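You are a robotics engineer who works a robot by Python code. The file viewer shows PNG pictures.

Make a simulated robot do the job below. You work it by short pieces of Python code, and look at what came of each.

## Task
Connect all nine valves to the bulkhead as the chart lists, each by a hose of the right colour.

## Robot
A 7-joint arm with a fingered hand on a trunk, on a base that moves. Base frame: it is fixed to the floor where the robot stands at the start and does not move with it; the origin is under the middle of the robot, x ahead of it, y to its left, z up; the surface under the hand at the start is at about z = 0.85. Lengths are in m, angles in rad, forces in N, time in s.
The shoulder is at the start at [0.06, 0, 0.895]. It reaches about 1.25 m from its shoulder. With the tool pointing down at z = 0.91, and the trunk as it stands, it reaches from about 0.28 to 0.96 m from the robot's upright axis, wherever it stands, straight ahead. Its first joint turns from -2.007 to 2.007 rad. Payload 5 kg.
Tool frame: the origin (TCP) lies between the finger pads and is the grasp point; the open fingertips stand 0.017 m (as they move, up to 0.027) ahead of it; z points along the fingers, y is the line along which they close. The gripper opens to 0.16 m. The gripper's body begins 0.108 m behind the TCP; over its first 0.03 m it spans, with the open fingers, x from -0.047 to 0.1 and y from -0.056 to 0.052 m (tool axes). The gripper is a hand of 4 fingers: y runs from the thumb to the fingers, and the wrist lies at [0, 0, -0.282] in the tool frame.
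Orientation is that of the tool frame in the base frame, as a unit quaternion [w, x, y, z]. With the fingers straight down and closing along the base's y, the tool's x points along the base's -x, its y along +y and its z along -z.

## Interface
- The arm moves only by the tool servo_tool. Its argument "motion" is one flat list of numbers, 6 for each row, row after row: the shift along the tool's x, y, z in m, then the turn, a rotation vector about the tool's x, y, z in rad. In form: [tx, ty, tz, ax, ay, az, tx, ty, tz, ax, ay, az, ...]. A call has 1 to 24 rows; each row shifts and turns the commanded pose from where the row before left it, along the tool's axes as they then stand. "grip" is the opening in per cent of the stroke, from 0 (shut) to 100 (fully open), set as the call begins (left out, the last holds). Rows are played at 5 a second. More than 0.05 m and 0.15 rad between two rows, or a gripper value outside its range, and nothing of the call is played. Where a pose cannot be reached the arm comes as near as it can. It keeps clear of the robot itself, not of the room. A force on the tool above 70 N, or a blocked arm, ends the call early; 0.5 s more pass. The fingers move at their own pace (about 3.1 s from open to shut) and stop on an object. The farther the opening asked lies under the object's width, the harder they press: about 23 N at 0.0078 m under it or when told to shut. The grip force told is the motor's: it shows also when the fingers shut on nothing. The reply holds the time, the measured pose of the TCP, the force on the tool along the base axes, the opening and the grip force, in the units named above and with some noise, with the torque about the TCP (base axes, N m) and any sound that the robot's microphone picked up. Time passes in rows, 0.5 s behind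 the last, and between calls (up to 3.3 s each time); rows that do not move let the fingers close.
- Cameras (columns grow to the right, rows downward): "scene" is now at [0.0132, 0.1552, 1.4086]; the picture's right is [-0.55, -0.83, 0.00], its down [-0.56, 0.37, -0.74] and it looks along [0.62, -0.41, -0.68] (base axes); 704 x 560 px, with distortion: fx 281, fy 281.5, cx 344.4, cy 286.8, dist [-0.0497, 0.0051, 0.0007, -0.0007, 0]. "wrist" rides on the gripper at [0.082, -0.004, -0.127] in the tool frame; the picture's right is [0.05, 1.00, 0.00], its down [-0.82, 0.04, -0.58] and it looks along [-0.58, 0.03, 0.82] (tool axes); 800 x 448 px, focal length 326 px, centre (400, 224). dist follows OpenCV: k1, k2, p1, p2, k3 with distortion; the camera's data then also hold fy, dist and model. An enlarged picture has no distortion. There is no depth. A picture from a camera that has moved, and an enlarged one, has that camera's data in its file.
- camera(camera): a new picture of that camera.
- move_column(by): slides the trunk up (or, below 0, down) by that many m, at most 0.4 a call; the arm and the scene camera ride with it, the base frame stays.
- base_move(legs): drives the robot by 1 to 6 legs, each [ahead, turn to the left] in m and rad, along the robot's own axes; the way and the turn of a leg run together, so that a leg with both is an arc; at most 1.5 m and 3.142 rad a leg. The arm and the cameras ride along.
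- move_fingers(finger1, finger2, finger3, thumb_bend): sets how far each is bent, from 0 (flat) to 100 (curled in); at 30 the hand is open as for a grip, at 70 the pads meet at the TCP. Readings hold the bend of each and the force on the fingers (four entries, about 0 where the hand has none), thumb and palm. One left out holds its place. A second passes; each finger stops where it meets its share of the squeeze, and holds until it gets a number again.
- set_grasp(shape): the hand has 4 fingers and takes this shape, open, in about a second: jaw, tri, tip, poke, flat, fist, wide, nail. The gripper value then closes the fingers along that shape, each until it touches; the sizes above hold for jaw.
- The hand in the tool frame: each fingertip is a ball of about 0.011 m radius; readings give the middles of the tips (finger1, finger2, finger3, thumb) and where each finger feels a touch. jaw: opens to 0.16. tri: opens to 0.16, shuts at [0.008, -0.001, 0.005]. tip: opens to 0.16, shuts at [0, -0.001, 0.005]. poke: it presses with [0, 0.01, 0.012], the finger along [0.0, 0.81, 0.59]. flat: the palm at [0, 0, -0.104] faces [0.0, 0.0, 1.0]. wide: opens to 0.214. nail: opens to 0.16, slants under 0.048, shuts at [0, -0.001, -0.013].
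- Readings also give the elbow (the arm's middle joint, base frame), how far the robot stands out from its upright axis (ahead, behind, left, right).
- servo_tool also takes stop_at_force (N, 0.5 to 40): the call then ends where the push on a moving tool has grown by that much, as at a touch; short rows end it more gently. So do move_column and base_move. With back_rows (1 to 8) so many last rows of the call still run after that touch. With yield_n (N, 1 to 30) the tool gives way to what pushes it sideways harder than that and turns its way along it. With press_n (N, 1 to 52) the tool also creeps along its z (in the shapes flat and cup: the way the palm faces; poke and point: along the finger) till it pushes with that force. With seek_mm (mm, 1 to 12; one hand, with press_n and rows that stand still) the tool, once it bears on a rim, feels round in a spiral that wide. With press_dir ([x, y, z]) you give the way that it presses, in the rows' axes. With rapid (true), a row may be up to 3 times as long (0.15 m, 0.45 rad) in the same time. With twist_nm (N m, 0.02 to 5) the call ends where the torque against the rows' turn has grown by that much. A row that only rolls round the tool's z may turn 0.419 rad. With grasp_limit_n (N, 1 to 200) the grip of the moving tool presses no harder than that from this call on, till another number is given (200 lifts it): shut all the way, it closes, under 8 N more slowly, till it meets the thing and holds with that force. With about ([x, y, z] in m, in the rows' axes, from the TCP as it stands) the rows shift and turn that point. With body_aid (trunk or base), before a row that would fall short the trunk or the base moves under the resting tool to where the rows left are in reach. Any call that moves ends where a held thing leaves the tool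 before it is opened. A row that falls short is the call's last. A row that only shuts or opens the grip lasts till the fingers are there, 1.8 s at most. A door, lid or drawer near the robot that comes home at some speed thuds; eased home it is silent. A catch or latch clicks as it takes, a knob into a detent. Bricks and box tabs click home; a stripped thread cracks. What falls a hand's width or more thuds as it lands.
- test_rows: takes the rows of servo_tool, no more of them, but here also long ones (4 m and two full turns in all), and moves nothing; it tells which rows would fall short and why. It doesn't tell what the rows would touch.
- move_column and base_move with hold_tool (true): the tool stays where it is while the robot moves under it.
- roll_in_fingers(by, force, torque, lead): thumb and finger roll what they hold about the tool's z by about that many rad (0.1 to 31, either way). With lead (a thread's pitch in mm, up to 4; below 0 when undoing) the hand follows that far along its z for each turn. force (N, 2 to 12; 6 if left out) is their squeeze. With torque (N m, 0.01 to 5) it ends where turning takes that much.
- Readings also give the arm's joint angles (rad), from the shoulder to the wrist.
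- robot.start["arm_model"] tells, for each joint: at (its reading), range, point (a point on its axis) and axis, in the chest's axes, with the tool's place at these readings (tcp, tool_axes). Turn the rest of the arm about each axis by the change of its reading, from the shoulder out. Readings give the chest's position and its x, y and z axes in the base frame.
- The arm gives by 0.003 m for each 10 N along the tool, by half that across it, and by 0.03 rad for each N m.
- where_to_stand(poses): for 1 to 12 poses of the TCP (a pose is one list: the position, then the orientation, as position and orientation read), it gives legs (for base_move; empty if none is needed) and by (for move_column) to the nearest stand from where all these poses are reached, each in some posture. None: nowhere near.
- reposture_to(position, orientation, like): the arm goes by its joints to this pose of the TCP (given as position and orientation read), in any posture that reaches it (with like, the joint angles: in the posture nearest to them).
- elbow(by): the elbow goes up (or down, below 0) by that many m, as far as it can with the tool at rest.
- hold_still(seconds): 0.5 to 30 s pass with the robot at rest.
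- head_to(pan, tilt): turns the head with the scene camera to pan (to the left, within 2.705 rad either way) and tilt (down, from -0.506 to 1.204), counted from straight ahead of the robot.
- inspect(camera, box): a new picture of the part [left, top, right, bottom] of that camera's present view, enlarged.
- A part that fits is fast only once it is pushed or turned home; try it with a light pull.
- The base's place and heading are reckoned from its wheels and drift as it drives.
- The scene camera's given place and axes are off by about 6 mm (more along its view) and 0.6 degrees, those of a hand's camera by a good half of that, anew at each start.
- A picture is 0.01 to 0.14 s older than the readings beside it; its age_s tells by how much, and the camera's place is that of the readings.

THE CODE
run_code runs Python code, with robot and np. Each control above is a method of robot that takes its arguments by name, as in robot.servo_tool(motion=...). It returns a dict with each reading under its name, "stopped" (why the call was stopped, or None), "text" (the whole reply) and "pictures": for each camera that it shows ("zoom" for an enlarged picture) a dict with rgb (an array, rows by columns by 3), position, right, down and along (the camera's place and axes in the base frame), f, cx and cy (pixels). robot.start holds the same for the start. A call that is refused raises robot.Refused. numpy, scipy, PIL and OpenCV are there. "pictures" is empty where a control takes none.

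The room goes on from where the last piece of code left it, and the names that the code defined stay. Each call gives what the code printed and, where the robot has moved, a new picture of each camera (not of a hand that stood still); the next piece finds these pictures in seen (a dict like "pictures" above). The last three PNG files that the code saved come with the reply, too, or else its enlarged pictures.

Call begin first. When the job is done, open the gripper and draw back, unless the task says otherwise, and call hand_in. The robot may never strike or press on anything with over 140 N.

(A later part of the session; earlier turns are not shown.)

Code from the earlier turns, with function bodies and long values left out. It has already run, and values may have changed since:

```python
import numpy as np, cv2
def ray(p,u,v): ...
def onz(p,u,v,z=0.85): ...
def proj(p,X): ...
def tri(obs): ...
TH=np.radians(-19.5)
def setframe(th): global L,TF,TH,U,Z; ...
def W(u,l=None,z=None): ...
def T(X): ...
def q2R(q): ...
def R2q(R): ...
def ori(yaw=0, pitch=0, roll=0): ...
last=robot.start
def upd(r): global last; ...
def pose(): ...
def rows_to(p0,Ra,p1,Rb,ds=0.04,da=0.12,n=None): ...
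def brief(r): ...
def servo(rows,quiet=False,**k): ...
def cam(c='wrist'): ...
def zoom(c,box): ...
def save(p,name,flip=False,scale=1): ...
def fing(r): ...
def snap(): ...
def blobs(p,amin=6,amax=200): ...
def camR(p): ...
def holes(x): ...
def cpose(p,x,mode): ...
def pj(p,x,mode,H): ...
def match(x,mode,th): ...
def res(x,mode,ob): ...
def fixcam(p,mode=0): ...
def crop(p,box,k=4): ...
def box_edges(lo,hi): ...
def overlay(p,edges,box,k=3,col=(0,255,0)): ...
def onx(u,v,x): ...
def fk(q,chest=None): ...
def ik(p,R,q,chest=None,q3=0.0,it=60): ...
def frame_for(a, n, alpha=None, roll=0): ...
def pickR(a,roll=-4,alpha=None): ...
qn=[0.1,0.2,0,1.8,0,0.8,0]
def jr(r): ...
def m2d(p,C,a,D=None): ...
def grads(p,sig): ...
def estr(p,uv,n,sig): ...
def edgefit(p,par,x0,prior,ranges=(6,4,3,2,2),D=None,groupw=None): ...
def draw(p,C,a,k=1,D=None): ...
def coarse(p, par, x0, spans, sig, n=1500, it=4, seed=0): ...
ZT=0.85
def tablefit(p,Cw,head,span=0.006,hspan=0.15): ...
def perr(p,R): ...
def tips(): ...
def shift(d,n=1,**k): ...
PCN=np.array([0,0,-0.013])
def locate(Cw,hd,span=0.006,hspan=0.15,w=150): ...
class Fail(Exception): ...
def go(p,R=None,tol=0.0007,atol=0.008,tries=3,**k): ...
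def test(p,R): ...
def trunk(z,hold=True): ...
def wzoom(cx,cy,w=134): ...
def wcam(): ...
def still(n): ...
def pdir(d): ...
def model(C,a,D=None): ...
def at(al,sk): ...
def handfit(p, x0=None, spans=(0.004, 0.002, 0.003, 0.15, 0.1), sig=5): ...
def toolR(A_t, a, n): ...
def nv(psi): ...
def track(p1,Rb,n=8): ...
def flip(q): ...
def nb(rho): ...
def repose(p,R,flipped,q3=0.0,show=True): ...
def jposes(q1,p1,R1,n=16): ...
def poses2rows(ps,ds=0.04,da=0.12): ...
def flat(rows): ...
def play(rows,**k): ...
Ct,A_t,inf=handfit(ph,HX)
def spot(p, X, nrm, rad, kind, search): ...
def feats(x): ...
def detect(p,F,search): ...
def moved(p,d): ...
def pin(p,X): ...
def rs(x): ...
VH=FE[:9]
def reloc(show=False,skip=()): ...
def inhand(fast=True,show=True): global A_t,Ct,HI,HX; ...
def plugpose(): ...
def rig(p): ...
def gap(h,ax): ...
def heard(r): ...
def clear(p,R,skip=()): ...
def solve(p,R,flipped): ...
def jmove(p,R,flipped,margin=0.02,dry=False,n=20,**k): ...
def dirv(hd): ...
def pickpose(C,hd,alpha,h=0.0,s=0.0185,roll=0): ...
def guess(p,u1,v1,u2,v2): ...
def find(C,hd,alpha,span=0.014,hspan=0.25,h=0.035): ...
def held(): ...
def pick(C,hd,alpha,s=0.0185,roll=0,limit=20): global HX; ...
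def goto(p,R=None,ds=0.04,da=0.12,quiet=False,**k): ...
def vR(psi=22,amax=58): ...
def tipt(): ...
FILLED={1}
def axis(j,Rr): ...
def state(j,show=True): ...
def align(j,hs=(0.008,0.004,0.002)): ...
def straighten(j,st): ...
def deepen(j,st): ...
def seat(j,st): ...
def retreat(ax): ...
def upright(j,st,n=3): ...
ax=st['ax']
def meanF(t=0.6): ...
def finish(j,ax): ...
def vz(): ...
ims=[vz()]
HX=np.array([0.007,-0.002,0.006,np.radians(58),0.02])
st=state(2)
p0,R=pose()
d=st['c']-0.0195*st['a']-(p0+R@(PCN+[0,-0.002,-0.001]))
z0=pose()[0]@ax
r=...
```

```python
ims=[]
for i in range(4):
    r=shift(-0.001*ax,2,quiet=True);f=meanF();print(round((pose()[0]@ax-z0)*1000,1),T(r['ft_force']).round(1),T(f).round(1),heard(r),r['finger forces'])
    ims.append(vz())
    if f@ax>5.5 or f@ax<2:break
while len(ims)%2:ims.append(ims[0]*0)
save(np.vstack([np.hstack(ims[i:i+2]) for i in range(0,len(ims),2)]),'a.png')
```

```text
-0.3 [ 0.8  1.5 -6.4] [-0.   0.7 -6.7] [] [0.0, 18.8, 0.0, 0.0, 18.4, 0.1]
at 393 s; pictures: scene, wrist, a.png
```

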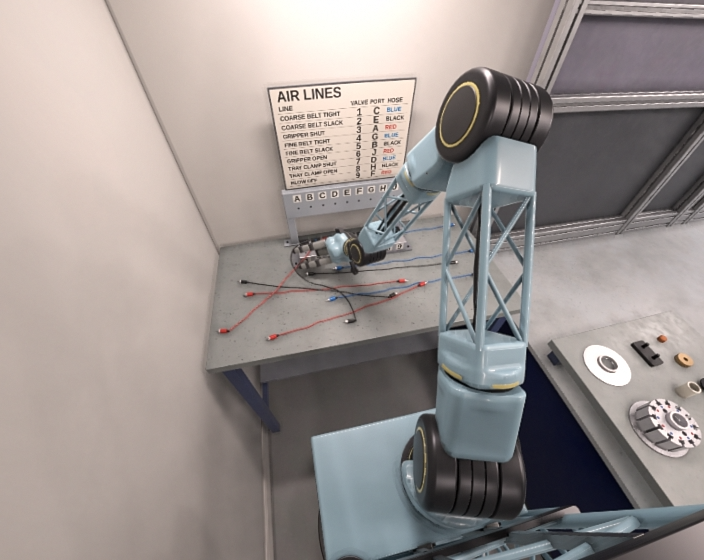

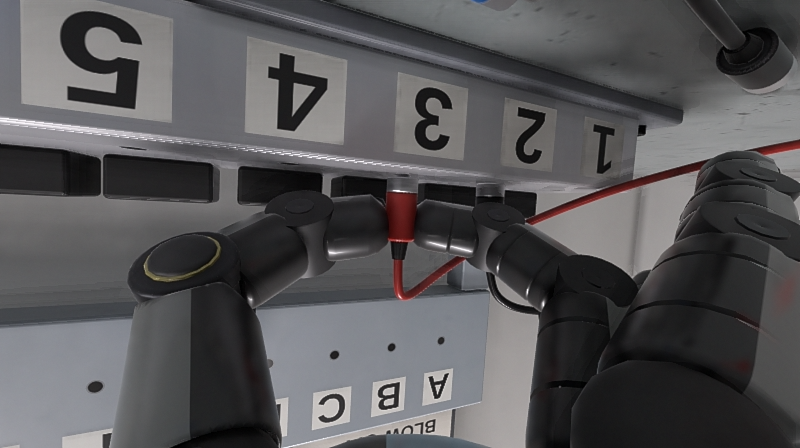

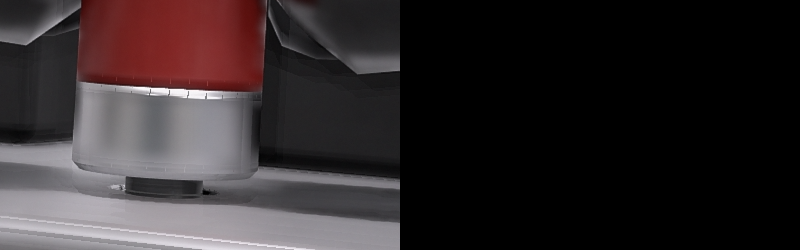

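```python
def pushhome(ax,fmax=13.5,steps=12):
    hs=[]
    for i in range(steps):
        f=-np.array(last['ft_force'])@ax
        r=shift(np.clip(0.0004*(fmax+1-f),0.001,0.003)*ax,3,quiet=True);hs+=heard(r);f=-np.array(r['ft_force'])@ax
        print('   push',T(r['ft_force']).round(1),heard(r),end=';')
        if f>fmax or r['stopped']:break
    print();return hs,f
def release(ax):
    f=-meanF()@ax
    shift(-0.00045*max(f-4,0)*ax,3,quiet=True)
    r=servo(still(3),grip=11,quiet=True)
pushhome(ax);i0=vz();release(ax);i1=vz();retreat(-Z)
save(np.hstack([i0,i1]),'a.png');save(wzoom(430,100,220),'b.png',True,2)
```

```text
push [0.6 2.5 0.1] [];   push [1.8 0.9 6.2] [];   push [ 0.8  3.1 10.1] [];   push [ 2.4  1.6 12.3] [];   push [ 2.4  3.2 15.2] [];
t 404.2 T [0.6262 0.0668 0.9721] F [-0.6 -0.  -0.4] M [ 0.02 -0.03 -0.04] w 0.0188 gf 0.1 stop None
[]
at 404 s; pictures: scene, wrist, a.png, b.png
```

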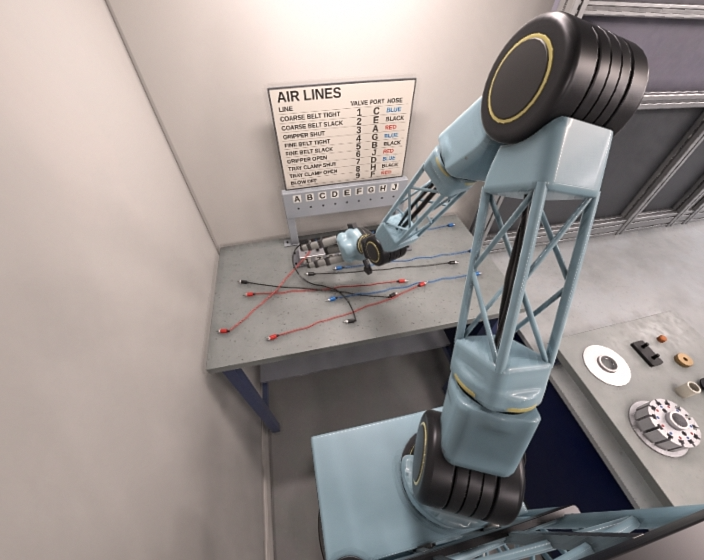

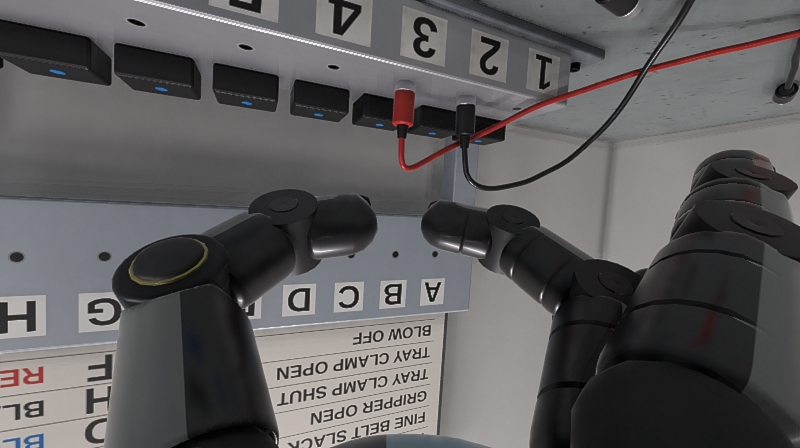

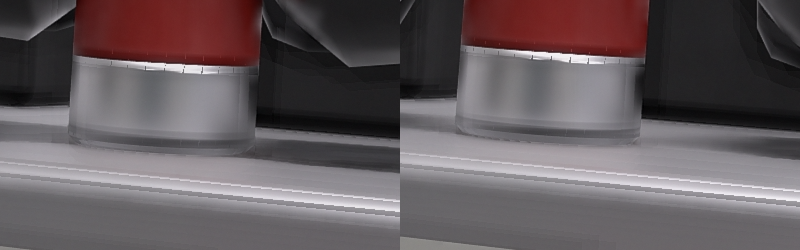

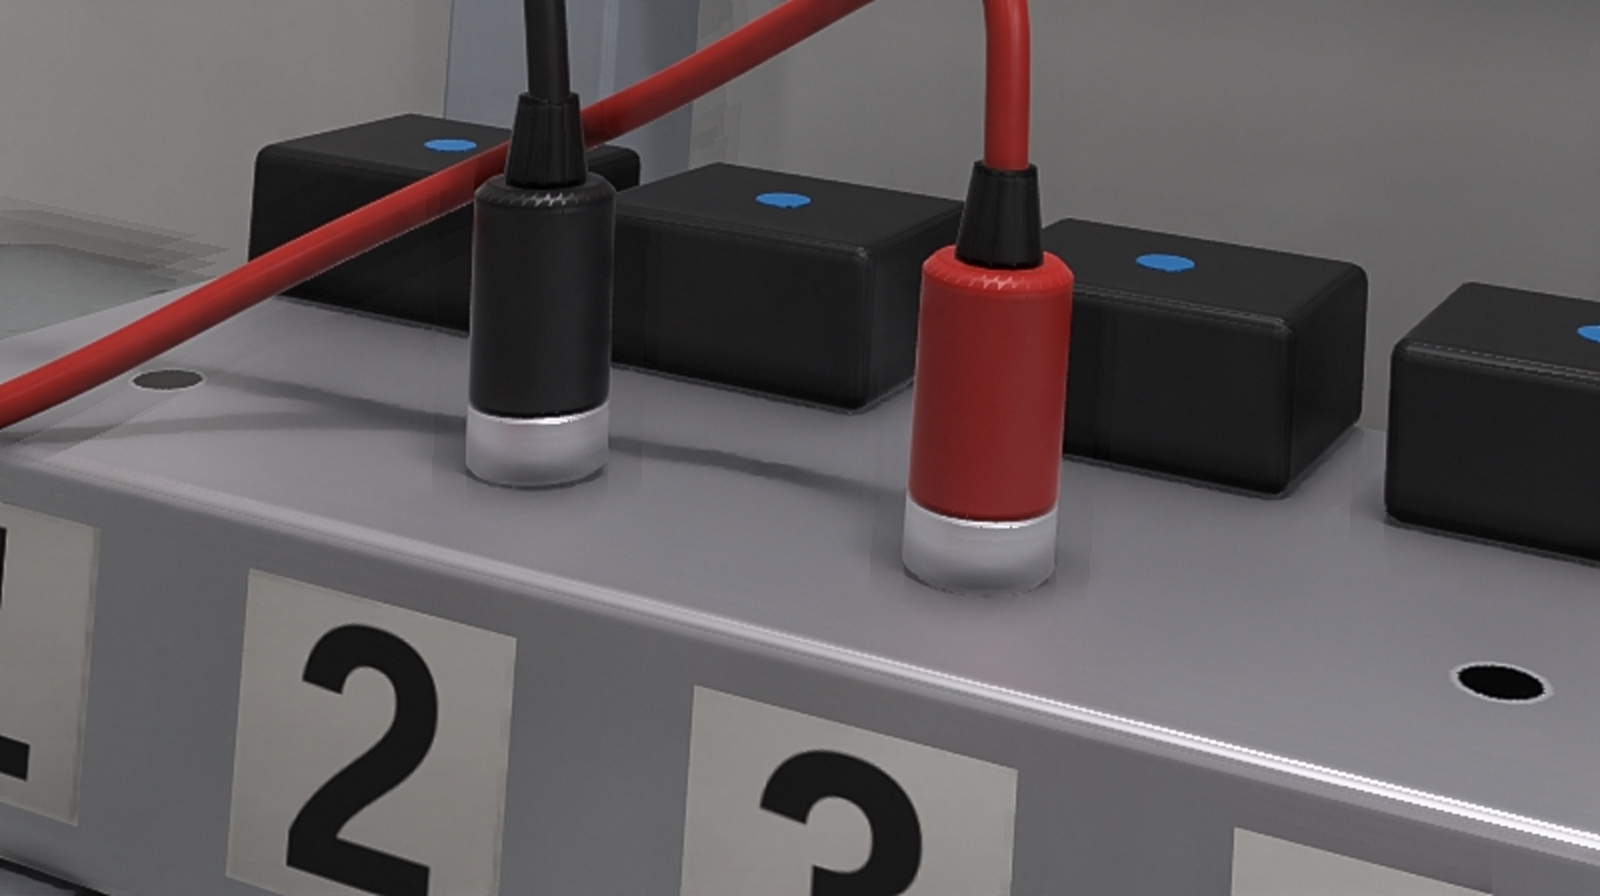

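```python
r=servo(still(1),grip=16,quiet=True)
r=go(W(0.56,0.0,1.10),tol=0.004,atol=0.03)
r=jmove(*pickpose(W(0.47,-0.42,0.8565),TH-np.pi/2,55,0.17),False,margin=0.04);jr(r)
def survey(name='a.png',box=[200,215,500,375]):
    p=zoom('scene',box);save(p,name,scale=2);return p
sv=survey()
```

```text
q [ 0.84  0.45  0.52  1.93 -1.11  0.91 -2.76] []
at 412 s; pictures: scene, wrist, a.png
```

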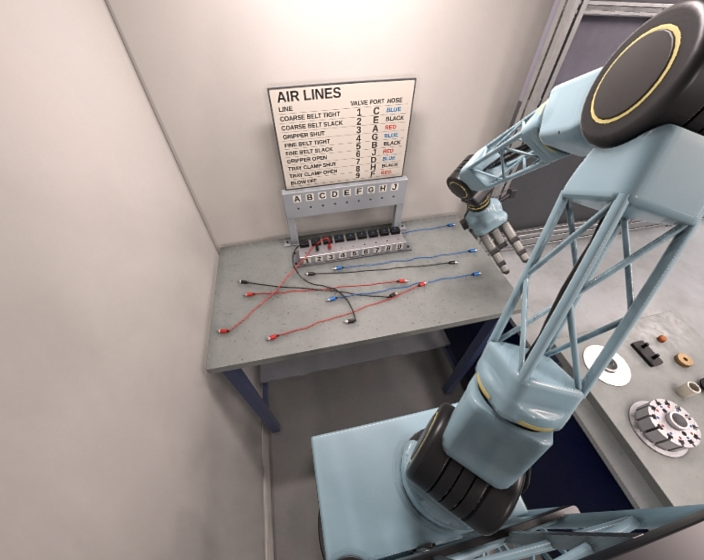

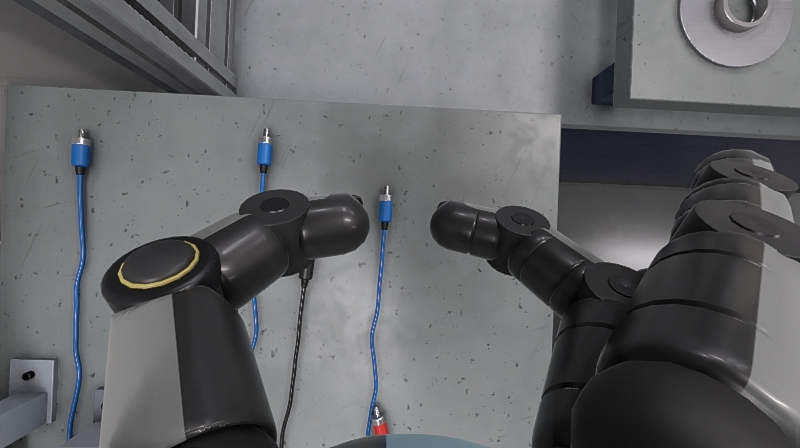

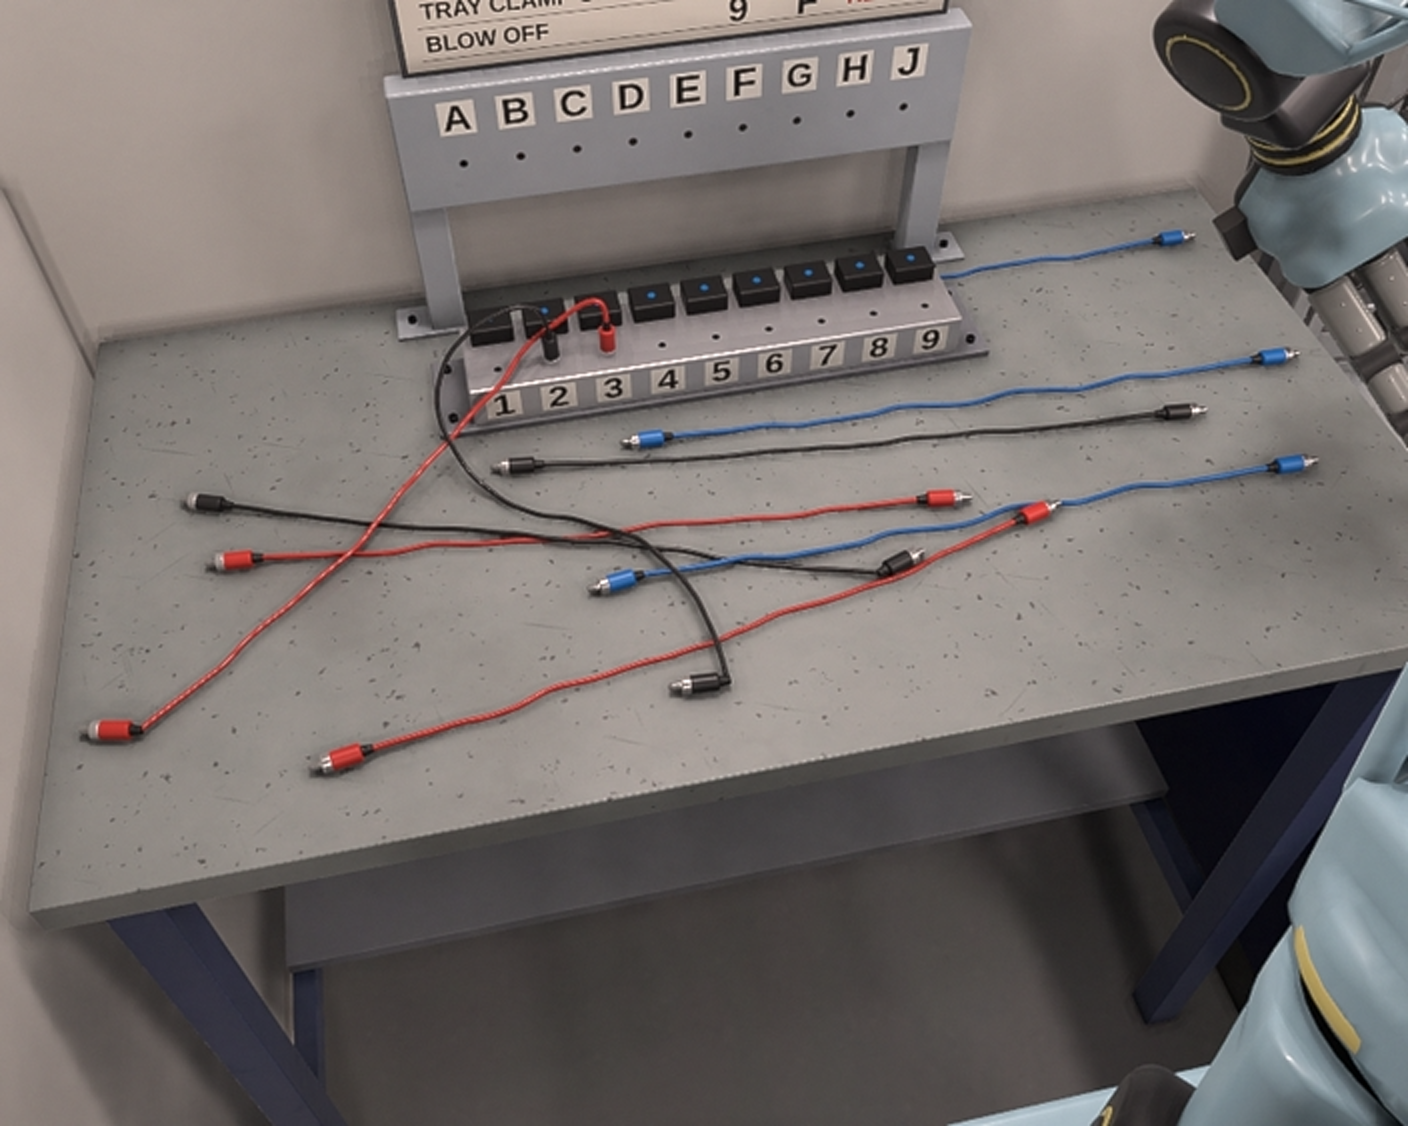

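```python
Cg,hd=guess(rig(cam()),387,195,385,222);print(T(Cg),np.degrees(hd-TH))
for ch in (1.1,1.2,1.3):
    for al in (75,80):print(ch,al,ik(*pickpose(Cg,hd,al,0.03),qn,ch,0.4)[0].round(2),ik(*pickpose(W(0.36,-0.36,0.85),hd,al,0.03),qn,ch,0.4)[0].round(2))
```

```text
[ 0.477  -0.4301  0.8565] -91.69152988430847
1.1 75 [ 0.85  0.66  0.4   1.83 -0.76  0.71 -3.06] [ 0.89  0.47  0.4   2.18 -0.86  0.55 -2.91]
1.1 80 [ 0.88  0.67  0.4   1.79 -0.62  0.72  3.07] [ 0.93  0.48  0.4   2.15 -0.67  0.55 -3.11]
1.2 75 [ 0.85  0.82  0.4   1.83 -0.98  0.63 -2.86] [ 0.89  0.68  0.4   2.19 -1.25  0.49 -2.53]
1.2 80 [ 0.88  0.82  0.4   1.8  -0.81  0.62 -3.04] [ 0.93  0.68  0.4   2.16 -1.04  0.46 -2.76]
1.3 75 [ 0.85  1.    0.4   1.79 -1.21  0.59 -2.66] [ 0.9   0.89  0.4   2.14 -1.61  0.52 -2.2 ]
1.3 80 [ 0.88  1.    0.4   1.76 -1.03  0.56 -2.86] [ 0.93  0.89  0.4   2.11 -1.44  0.45 -2.4 ]
at 412 s; pictures: none, as the robot has not moved
```

```python
trunk(1.27)
r=go(*pickpose(Cg,hd,76,0.08),tol=0.003,atol=0.03);jr(r)
C,hd=find(Cg,hd,76)
C,hd=pick(C,hd,76,s=0.016,roll=-1.5)
```

```text
q [ 0.96  0.89  0.54  1.82 -1.12  0.69 -2.78] []
found [ 0.476  -0.4322  0.8578] -90.7 0.82
t 425.2 T [ 0.4749 -0.4215  0.8597] F [ 0.1  1.  -0.4] M [0.01 0.   0.01] w 0.0242 gf 0.0 stop None
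  q [ 0.91  1.01  0.47  1.76 -1.18  0.65 -2.75] []
Traceback (most recent call last):
  File "code71", line 4, in <module>
    C,hd=pick(C,hd,76,s=0.016,roll=-1.5)
         ~~~~^^^^^^^^^^^^^^^^^^^^^^^^^^^
  File "code50", line 15, in pick
    go(*pickpose(C,hd,alpha,0.007,s,roll))
    ~~^^^^^^^^^^^^^^^^^^^^^^^^^^^^^^^^^^^^
  File "code25", line 12, in go
    brief(r);jr(r);raise Fail('go: err %s %s'%(np.round(e,4),r['stopped']))
                   ^^^^^^^^^^^^^^^^^^^^^^^^^^^^^^^^^^^^^^^^^^^^^^^^^^^^^^^^
Fail: go: err [0.0032 0.0063] None
at 425 s; pictures: scene, wrist, a.png
```

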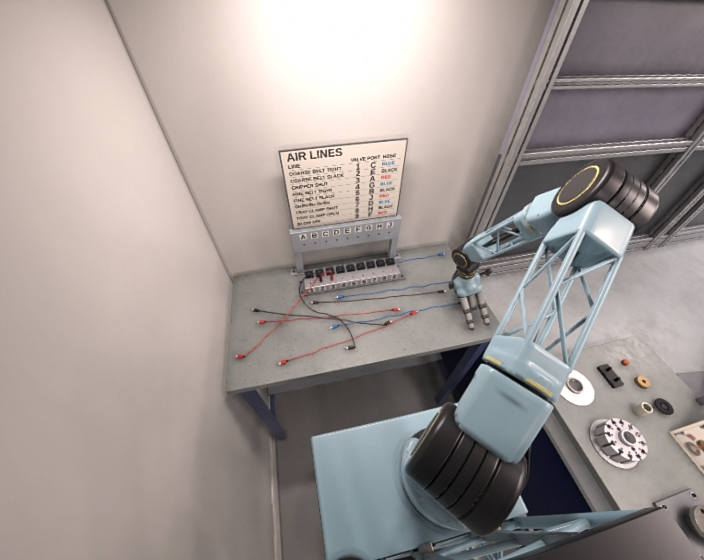

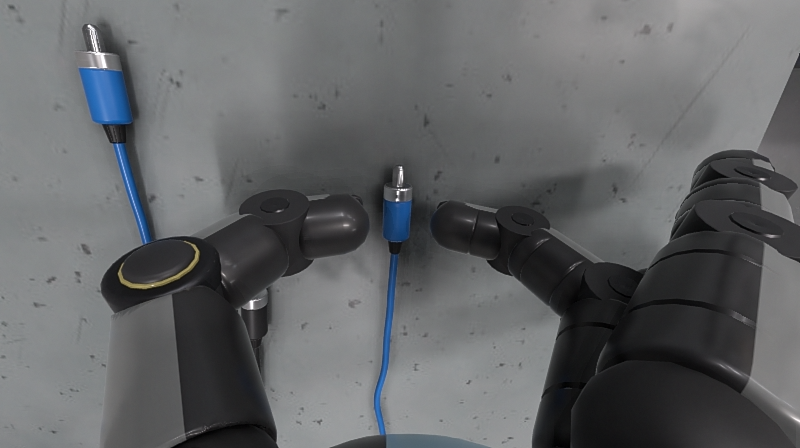

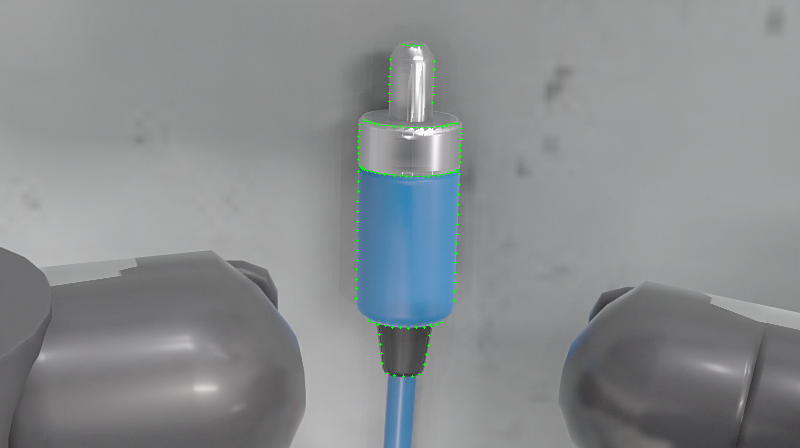

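```python
def go(p,R=None,tol=0.001,atol=0.012,tries=2,**k):
    if R is None:R=pose()[1]
    r=goto(p,R,quiet=True,**k)
    for i in range(tries):
        if r['stopped'] or 'out of reach' in r['text']:break
        e=perr(p,R)
        if e[0]<tol and e[1]<atol:break
        p0,Ra=pose();r=goto(p0+0.6*(p-p0),R,quiet=True,**k)
    e=perr(p,R)
    if r['stopped'] or e[0]>max(3*tol,0.006) or e[1]>max(3*atol,0.04):
        brief(r);jr(r);raise Fail('go: err %s %s'%(np.round(e,4),r['stopped']))
    return r
def pick(C,hd,alpha,s=0.0185,roll=0,limit=20):
    global HX
    go(*pickpose(C,hd,alpha,0.016,s,roll),tol=0.002)
    C,hd,inf=locate(C,hd,0.004,0.06,190)
    if inf['inl']<0.45:save(inf['im'],'a.png');raise Fail('plug not found (2)')
    goto(*pickpose(C,hd,alpha,0.007,s,roll),quiet=True,ds=0.004)
    r=shift(-0.015*Z,10,stop_at_force=3,quiet=True);t=tips();print('touch: tips z',t[:,2],r['finger forces'])
    if min(t[1,2],t[3,2])>ZT+0.0175 or not r['stopped']:
        save(rig(cam()),'b.png');raise Fail('tips high')
    r=servo(still(6),grip=0,grasp_limit_n=5,press_n=3,press_dir=pdir(-Z),quiet=True);fing(r)
    r=shift(0.02*Z,5,quiet=True)
    if r['stopped'] or not held():fing(r);raise Fail('not held %s'%r['stopped'])
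    r=shift(0.02*Z,3,quiet=True)
    r=servo(still(5),grip=0,grasp_limit_n=limit,quiet=True)
    r=upd(robot.move_fingers(finger1=0,finger3=0));fing(r)
    if not held():raise Fail('lost')
    if alpha>0:
        al=np.radians(alpha+2);d=al-np.radians(46);s0=s-0.0175
        HX=np.array([s0*np.cos(d)+0.008*np.sin(d),-0.003,0.008*np.cos(d)-s0*np.sin(d),al,0])
        inf=inhand(False);save(inf['im'],'b.png')
    return C,hd
C,hd=pick(C,hd,76,s=0.016,roll=-1.5)
```

```text
touch: tips z [0.8753 0.8615 0.8604 0.8627] [0.1, 0.0, 0.0, 0.0, 1.7, 0.0]
[22.0, 74.0, 7.0, 59.0] [[0.0297, 0.101, 0.0017], [0.0, 0.0117, -0.0121], [-0.0294, 0.1176, -0.01], [-0.0003, -0.0168, -0.0136]] 0.0054 [0.0, 3.8, 4.0, 0.1, 3.8, 0.0] 4.9
[4.0, 74.0, 5.0, 59.0] [[0.0303, 0.1217, -0.0127], [-0.0003, 0.0109, -0.0119], [-0.0306, 0.1198, -0.0105], [-0.0003, -0.0168, -0.0136]] 0.1273 [0.0, 7.4, 0.0, 0.1, 7.5, 0.0] 7.4
hand [ 2.9  -3.21  7.85] [83.2  0.3] 0.63
at 437 s; pictures: scene, wrist, b.png
```

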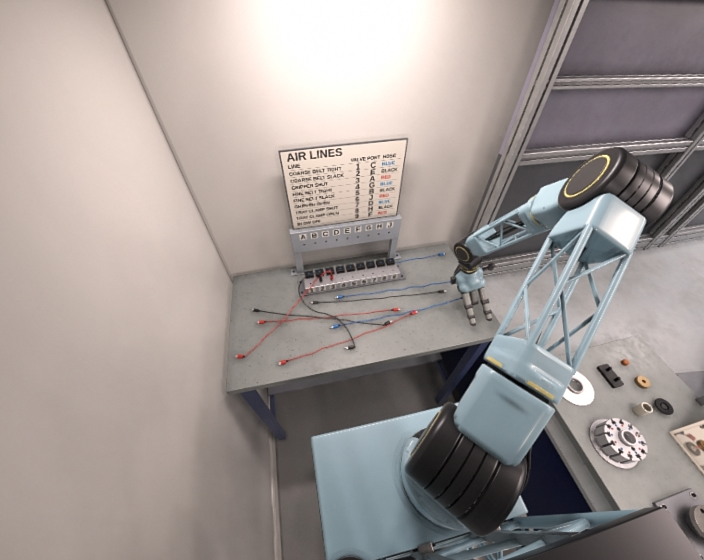

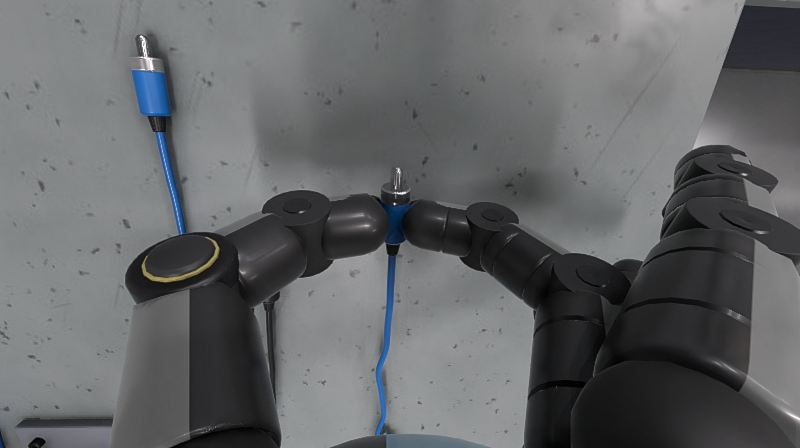

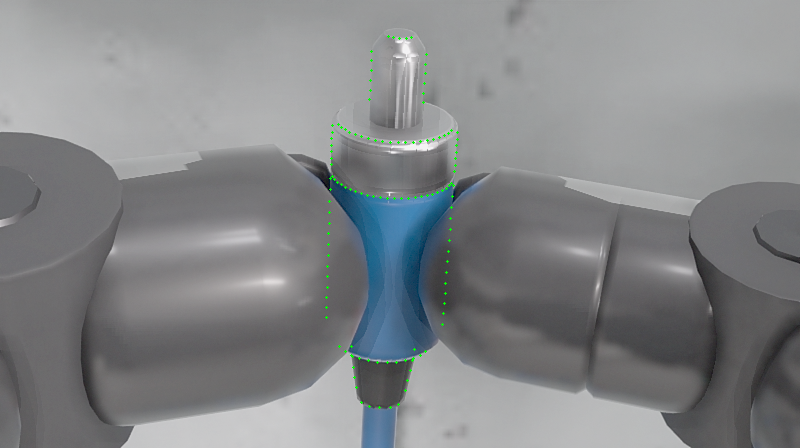

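```python
def place(Cw,hd,lift=0.10):
    a=dirv(hd);R=toolR(A_t,a,-Z);c=np.array(Cw,float);c[2]=ZT+0.0065
    p0,R0_=pose()
    if p0[2]<ZT+lift:go(p0+(ZT+lift-p0[2])*Z,R0_,tol=0.004,atol=0.03)
    go(c+lift*Z-R@Ct,R,tol=0.004,atol=0.03)
    go(c+0.012*Z-R@Ct,R,tol=0.002,atol=0.02,ds=0.025)
    r=shift(-0.02*Z,10,stop_at_force=2.5,quiet=True);c,a=plugpose();print('put down at',T(c),r['stopped'] is not None,r['finger forces'])
    r=servo(still(3),grip=16,quiet=True);r=shift(0.03*Z,3,quiet=True)
    return c,hd
RIGHT=TH-np.pi/2
Cg,hd=place(W(0.365,-0.40,0),RIGHT,0.13)
r=go(*pickpose(Cg,hd,44,0.07),tol=0.004,atol=0.03)
trunk(1.1)
C,hd=find(Cg,hd,44)
```

```text
put down at [ 0.3645 -0.4011  0.8574] True [0.0, 8.1, 0.0, 0.0, 7.9, 0.0]
found [ 0.3558 -0.4165  0.8577] -108.7 0.71
at 457 s; pictures: scene, wrist, a.png
```

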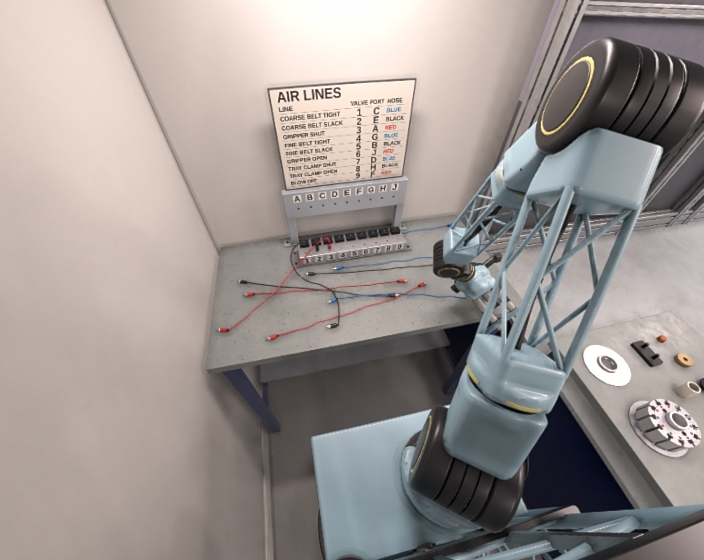

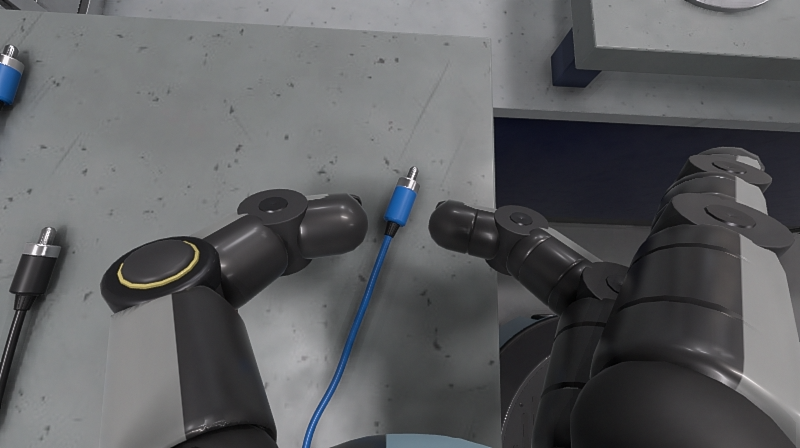

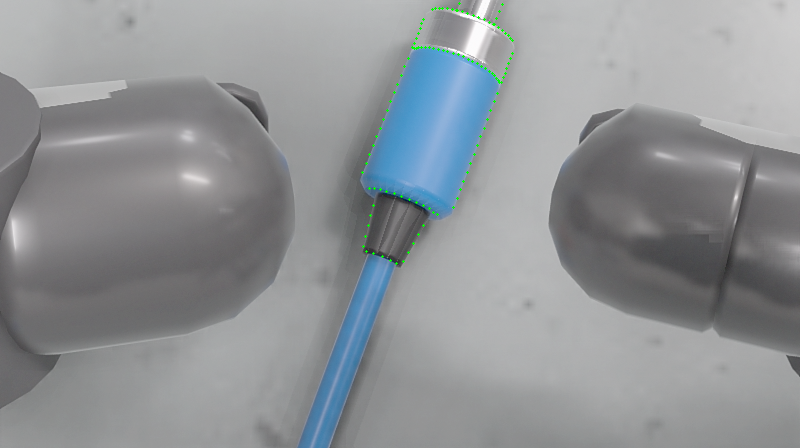

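```python
print(clear(*pickpose(C,hd,44,0.0)))
C,hd=pick(C,hd,44,s=0.018,limit=40)
```

```text
(0.0005, 'table', 1)
touch: tips z [0.8838 0.8625 0.8435 0.864 ] [0.1, 0.1, 0.0, 0.0, 0.9, 0.1]
[18.0, 74.0, 18.0, 58.0] [[0.0301, 0.1059, -0.0016], [0.0011, 0.011, -0.0119], [-0.0298, 0.1063, -0.0007], [0.0004, -0.0186, -0.0141]] 0.0058 [0.1, 3.7, 0.1, 0.1, 3.6, 0.0] 4.8
[3.0, 74.0, 2.0, 59.0] [[0.0298, 0.1229, -0.013], [0.0003, 0.0106, -0.011], [-0.0308, 0.1237, -0.014], [-0.001, -0.0173, -0.015]] 0.1285 [0.0, 9.1, 0.1, 0.0, 9.3, 0.0] 9.0
hand [ 1.6  -3.51  7.61] [45.3 -0.4] 0.64
at 470 s; pictures: scene, wrist, b.png
```

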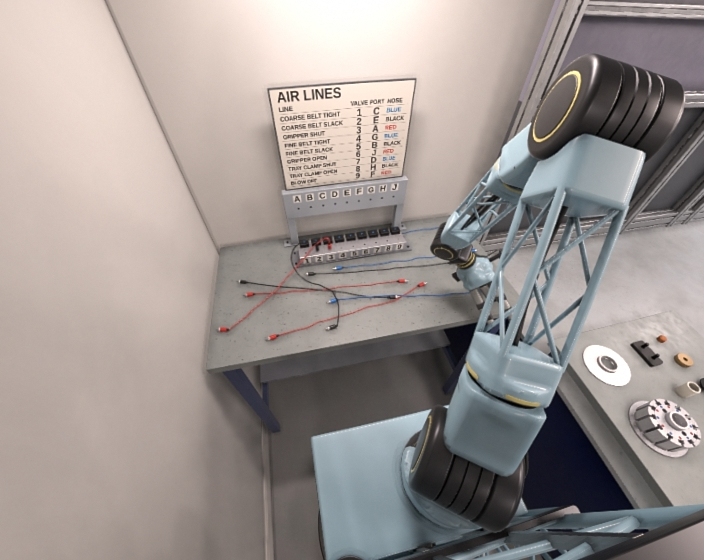

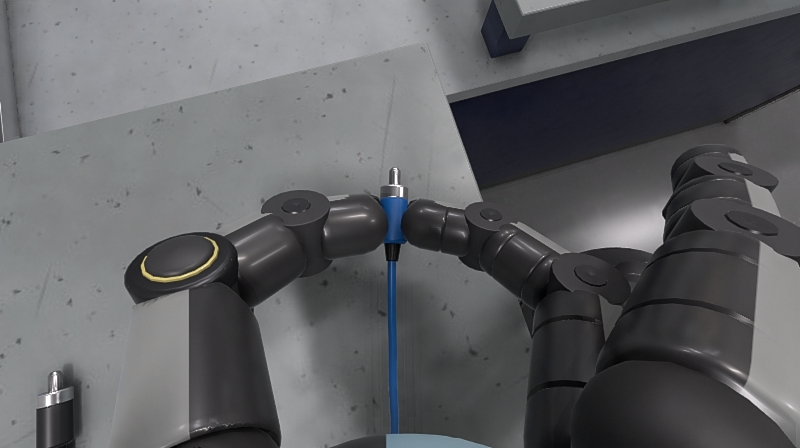

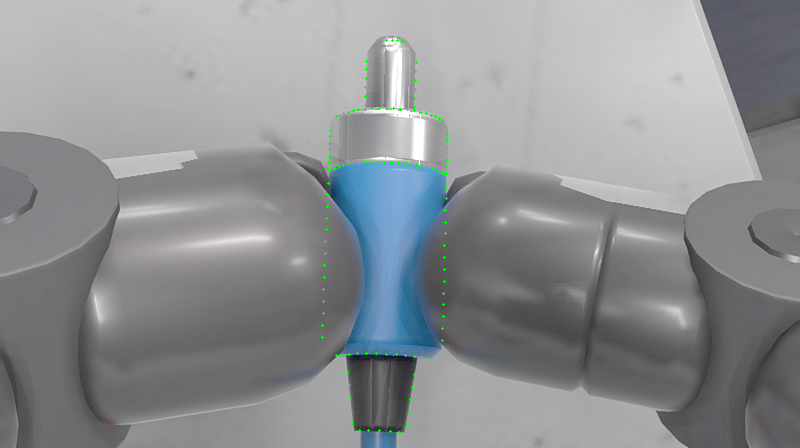

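```python
def to_valve(j,psi=22,via=None):
    p0,R=pose()
    go(p0+W(0.04,0.02,0.13),R,tol=0.005,atol=0.04)
    Rv=vR(psi);l=T(VH[j])[1]
    jmove(via if via is not None else W(0.55,min(l-0.1,-0.15),1.10),Rv,True)
    go(VH[j]+W(-0.06,0,0.13)-Rv@tipt(),Rv,tol=0.005,atol=0.04)
    inhand();Rv=vR(psi)
    r=go(VH[j]+0.022*Z-Rv@tipt(),Rv,tol=0.002,atol=0.02,stop_at_force=5);jr(r)
def align(j,hs=(0.008,0.003)):
    st=state(j)
    for h in hs:
        shift(0.9*st['lat']+(st['h']-h)*st['ax'],2,quiet=True);st=state(j)
    for i in range(3):
        if np.linalg.norm(st['lat'])<0.0009:break
        shift(0.6*st['lat']+(st['h']-0.0015)*st['ax']*0.4,2,quiet=True);st=state(j)
    return st
def start(j):
    st=align(j)
    for k in range(3):
        r=shift(st['lat']*0.5+(st['h']+0.006)*st['ax'],9,stop_at_force=3,quiet=True);st=state(j)
        if st['h']<-0.0012 and np.linalg.norm(st['lat'])<0.0016:break
        print('  missed, again');shift(-0.004*st['ax'],2,quiet=True);st=align(j,(0.002,))
    else:raise Fail('cannot enter')
    for i in range(5):
        if st['tilt']<3 and st['h']<-0.0031:break
        x0=HX[0];off=st['a']-st['ax']*(st['a']@st['ax']);off*=min(1,0.2/np.linalg.norm(off))
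        r=shift(0.024*off+0.0015*st['ax'],4,quiet=True);st=state(j);print('   F',T(r['ft_force']).round(1),'slip',round((x0-HX[0])*1000,1))
        if x0-HX[0]>0.0012 and st['tilt']<4:break
    save(wzoom(397,195,170),'a.png',True)
    return st
to_valve(3);st=start(3)
```

```text
other posture [ 1.62  0.74  1.53  2.14 -0.74  0.35 -1.69] [ 0.47  0.18 -0.    2.14 -1.92 -0.61 -0.26]
hand [ 2.42 -3.42  8.24] [50.9 -0.5] 0.67
  q [ 0.45  0.61  0.47  2.09 -0.54 -0.33 -1.54] []
  tip height 21.7 lat [-2.  -1.7  0. ] tilt 0.1 alpha 51.5 inl 0.79
  tip height 8.2 lat [ 0.1 -0.5 -0. ] tilt 0.2 alpha 51.5 inl 0.75
  tip height 3.2 lat [-0.   0.5 -0. ] tilt 0.0 alpha 51.4 inl 0.78
  tip height -1.8 lat [-0.9 -0.6  0. ] tilt 1.0 alpha 50.4 inl 0.68
  tip height -2.2 lat [-1.7 -0.8  0. ] tilt 0.8 alpha 50.8 inl 0.68
   F [-0.2 -1.4  2.7] slip -0.0
  tip height -2.5 lat [-0.9 -0.3  0. ] tilt 0.9 alpha 52.4 inl 0.75
   F [-1.1  0.1  4.7] slip 0.0
  tip height -3.5 lat [-1.3 -0.3  0. ] tilt 0.9 alpha 52.3 inl 0.71
   F [0.4 0.8 5. ] slip 0.3
at 496 s; pictures: scene, wrist, a.png
```

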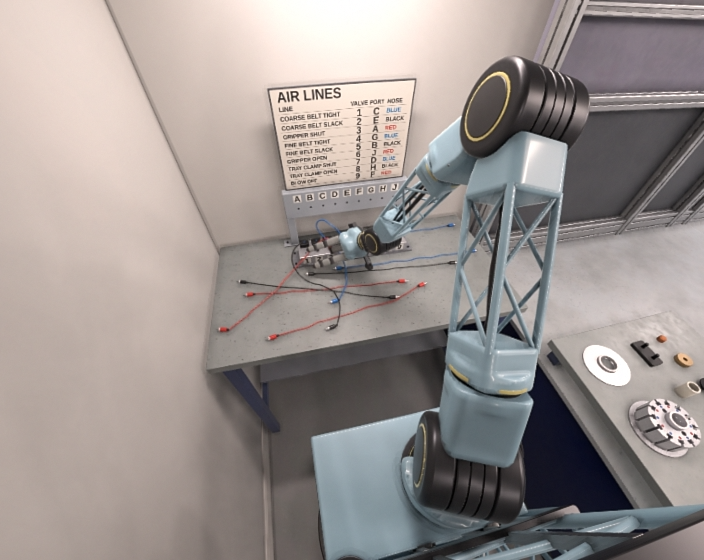

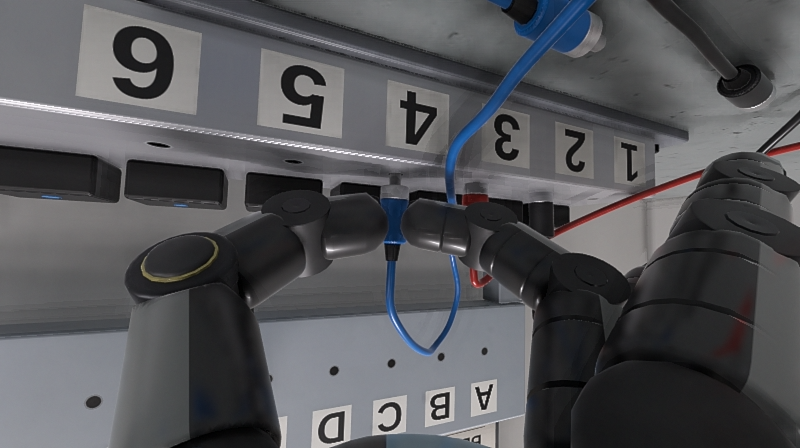

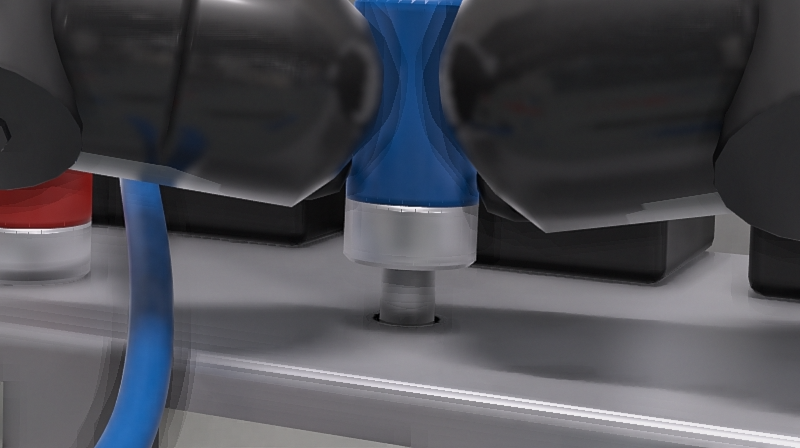

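```python
def tl2x(c,a):
    al=np.arctan2(a[0],a[2]);sk=np.arcsin(a[1]);a0=at(np.radians(46),0);n0=np.array([-a0[2],0,a0[0]]);d=c-0.017*a-PCN
    return np.array([d@a0,d[1],d@n0,al,sk])
def sethx(c,a):
    global HX
    p0,R=pose();HX=tl2x(R.T@(c-p0),R.T@a)
def regrip(j,st,s=0.021):
    ax=st['ax'];f=-np.array(last['ft_force'])@ax
    shift(-0.0004*max(f-1.5,0)*ax,1,quiet=True)
    r=servo(still(3),grip=11,quiet=True)
    inhand(False,False);st=state(j)
    if st['h']>-0.002 or HI['inl']<0.4:save(HI['im'],'a.png');raise Fail('plug not standing')
    for k in range(3):
        p0,R=pose();d=st['c']-s*st['a']-(p0+R@(PCN+[0,-0.0015,-0.0005]))
        if k and np.linalg.norm(d)<0.0013:break
        r=shift(d*(1 if k==0 else 0.7),4,stop_at_force=5,quiet=True)
        if r['stopped']:brief(r);raise Fail('regrip blocked')
        sethx(st['c'],st['a']);inhand(False,False);st=state(j)
    i0=wzoom(397,205,200)['rgb'][::-1,::-1]
    r=servo(still(7),grip=0,grasp_limit_n=200,quiet=True)
    r=upd(robot.move_fingers(finger1=0,finger3=0));print('  ',r['finger forces'],r.get('touch'),T(r['ft_force']).round(1))
    if not held():raise Fail('no grip')
    inhand(False,False);st=state(j);st['i0']=i0
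    return st
def upright(j,st,n=3):
    for i in range(n):
        if st['tilt']<2.5:break
        off=st['a']-st['ax']*(st['a']@st['ax'])
        r=shift(0.026*off,4,quiet=True);st=state(j);print('   F',T(r['ft_force']).round(1),heard(r))
    return st
def home(j,st):
    i0=st.get('i0');hs=[]
    for k in range(2):
        st=upright(j,st)
        h,f=pushhome(st['ax'],14.5);hs+=h;st=state(j)
        if st['h']<-0.0078 and hs:break
    i1=wzoom(397,205,200)['rgb'][::-1,::-1]
    if not(st['h']<-0.0075 and hs):
        save(np.vstack([i1 if i0 is None else i0,i1]),'a.png');raise Fail('not home')
    FILLED.add(j);release(st['ax']);i2=wzoom(397,205,200)['rgb'][::-1,::-1]
    save(np.vstack([i1,i2]),'a.png');retreat(st['ax'])
st=regrip(3,st);home(3,st)
```

```text
tip height -3.5 lat [-1.1 -0.3  0. ] tilt 2.2 alpha 53.3 inl 0.89
  tip height -3.4 lat [-1.1 -0.1  0. ] tilt 2.1 alpha 53.1 inl 0.85
   [0.1, 20.8, 0.1, 0.0, 19.0, 0.0] [None, [0.0006, 0.0055, -0.0132], None, [0.0002, -0.0075, -0.0154]] [0.5 1.7 0.2]
  tip height -0.8 lat [-1.  -0.4  0. ] tilt 2.7 alpha 49.7 inl 0.75
  tip height -1.2 lat [-0.6 -0.5  0. ] tilt 1.7 alpha 53.0 inl 0.72
   F [-0.7 -1.1  1.5] []
   push [0.6 0.1 4.8] [];   push [-0.4  0.1  7. ] [];   push [-0.3 -0.1 11.1] [];   push [-0.2 -0.4  8.4] ['heard: snap'];   push [-0.3 -1.1 12.3] [];   push [-0.9 -3.3 13.3] [];   push [ 0.1 -2.6 16.3] [];
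  tip height -9.5 lat [-1.5 -0.3  0. ] tilt 1.5 alpha 52.1 inl 0.68
t 522.4 T [0.6242 0.0217 0.9703] F [0.2 0.4 0.6] M [0.02 0.01 0.  ] w 0.0174 gf 0.0 stop None
[]
at 522 s; pictures: scene, wrist, a.png
```

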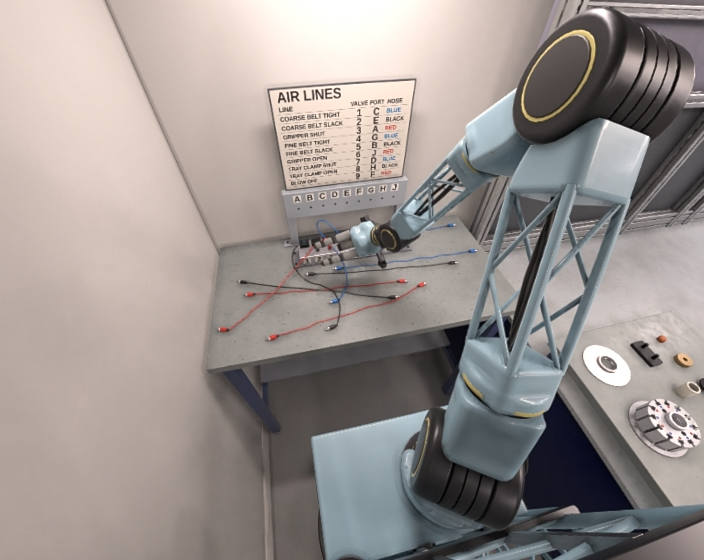

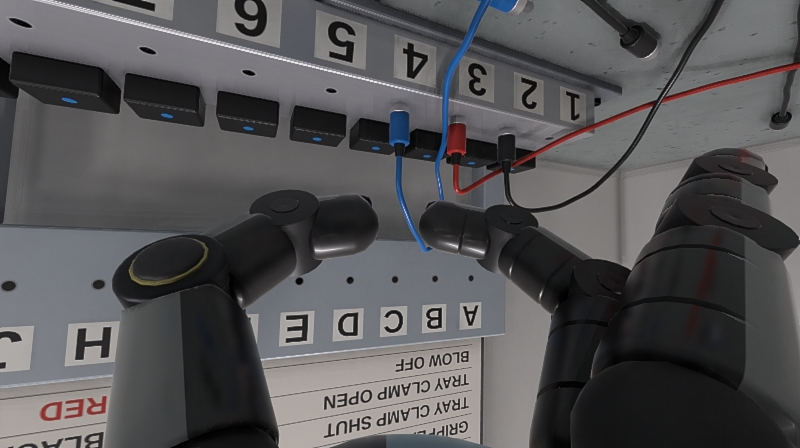

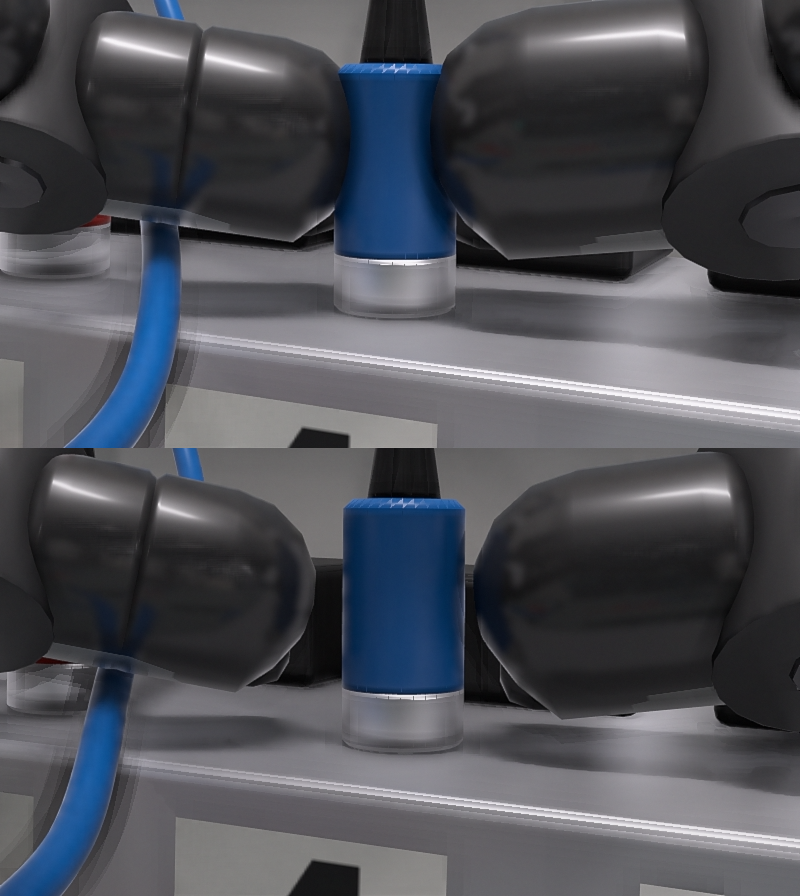

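```python
def leave_valve():
    servo(still(1),grip=16,quiet=True);p=T(pose()[0]);go(W(0.56,p[1]-0.03,1.10),tol=0.005,atol=0.04)
leave_valve()
Cg=onz(sv,1196/2,410/2,0.8565);hd=RIGHT
r=jmove(*pickpose(Cg,hd,55,0.17),False,margin=0.04);jr(r)
sv=survey('c.png')
trunk(1.29)
r=go(*pickpose(Cg,hd,76,0.08),tol=0.003,atol=0.03);jr(r)
C,hd=find(Cg,hd,76,0.018)
```

```text
q [ 0.78  0.61  0.61  1.71 -1.13  1.08 -2.75] []
  q [ 0.88  1.02  0.63  1.64 -1.16  0.82 -2.77] []
found [ 0.5482 -0.3745  0.8586] -96.4 0.57
at 535 s; pictures: scene, wrist, c.png, a.png
```

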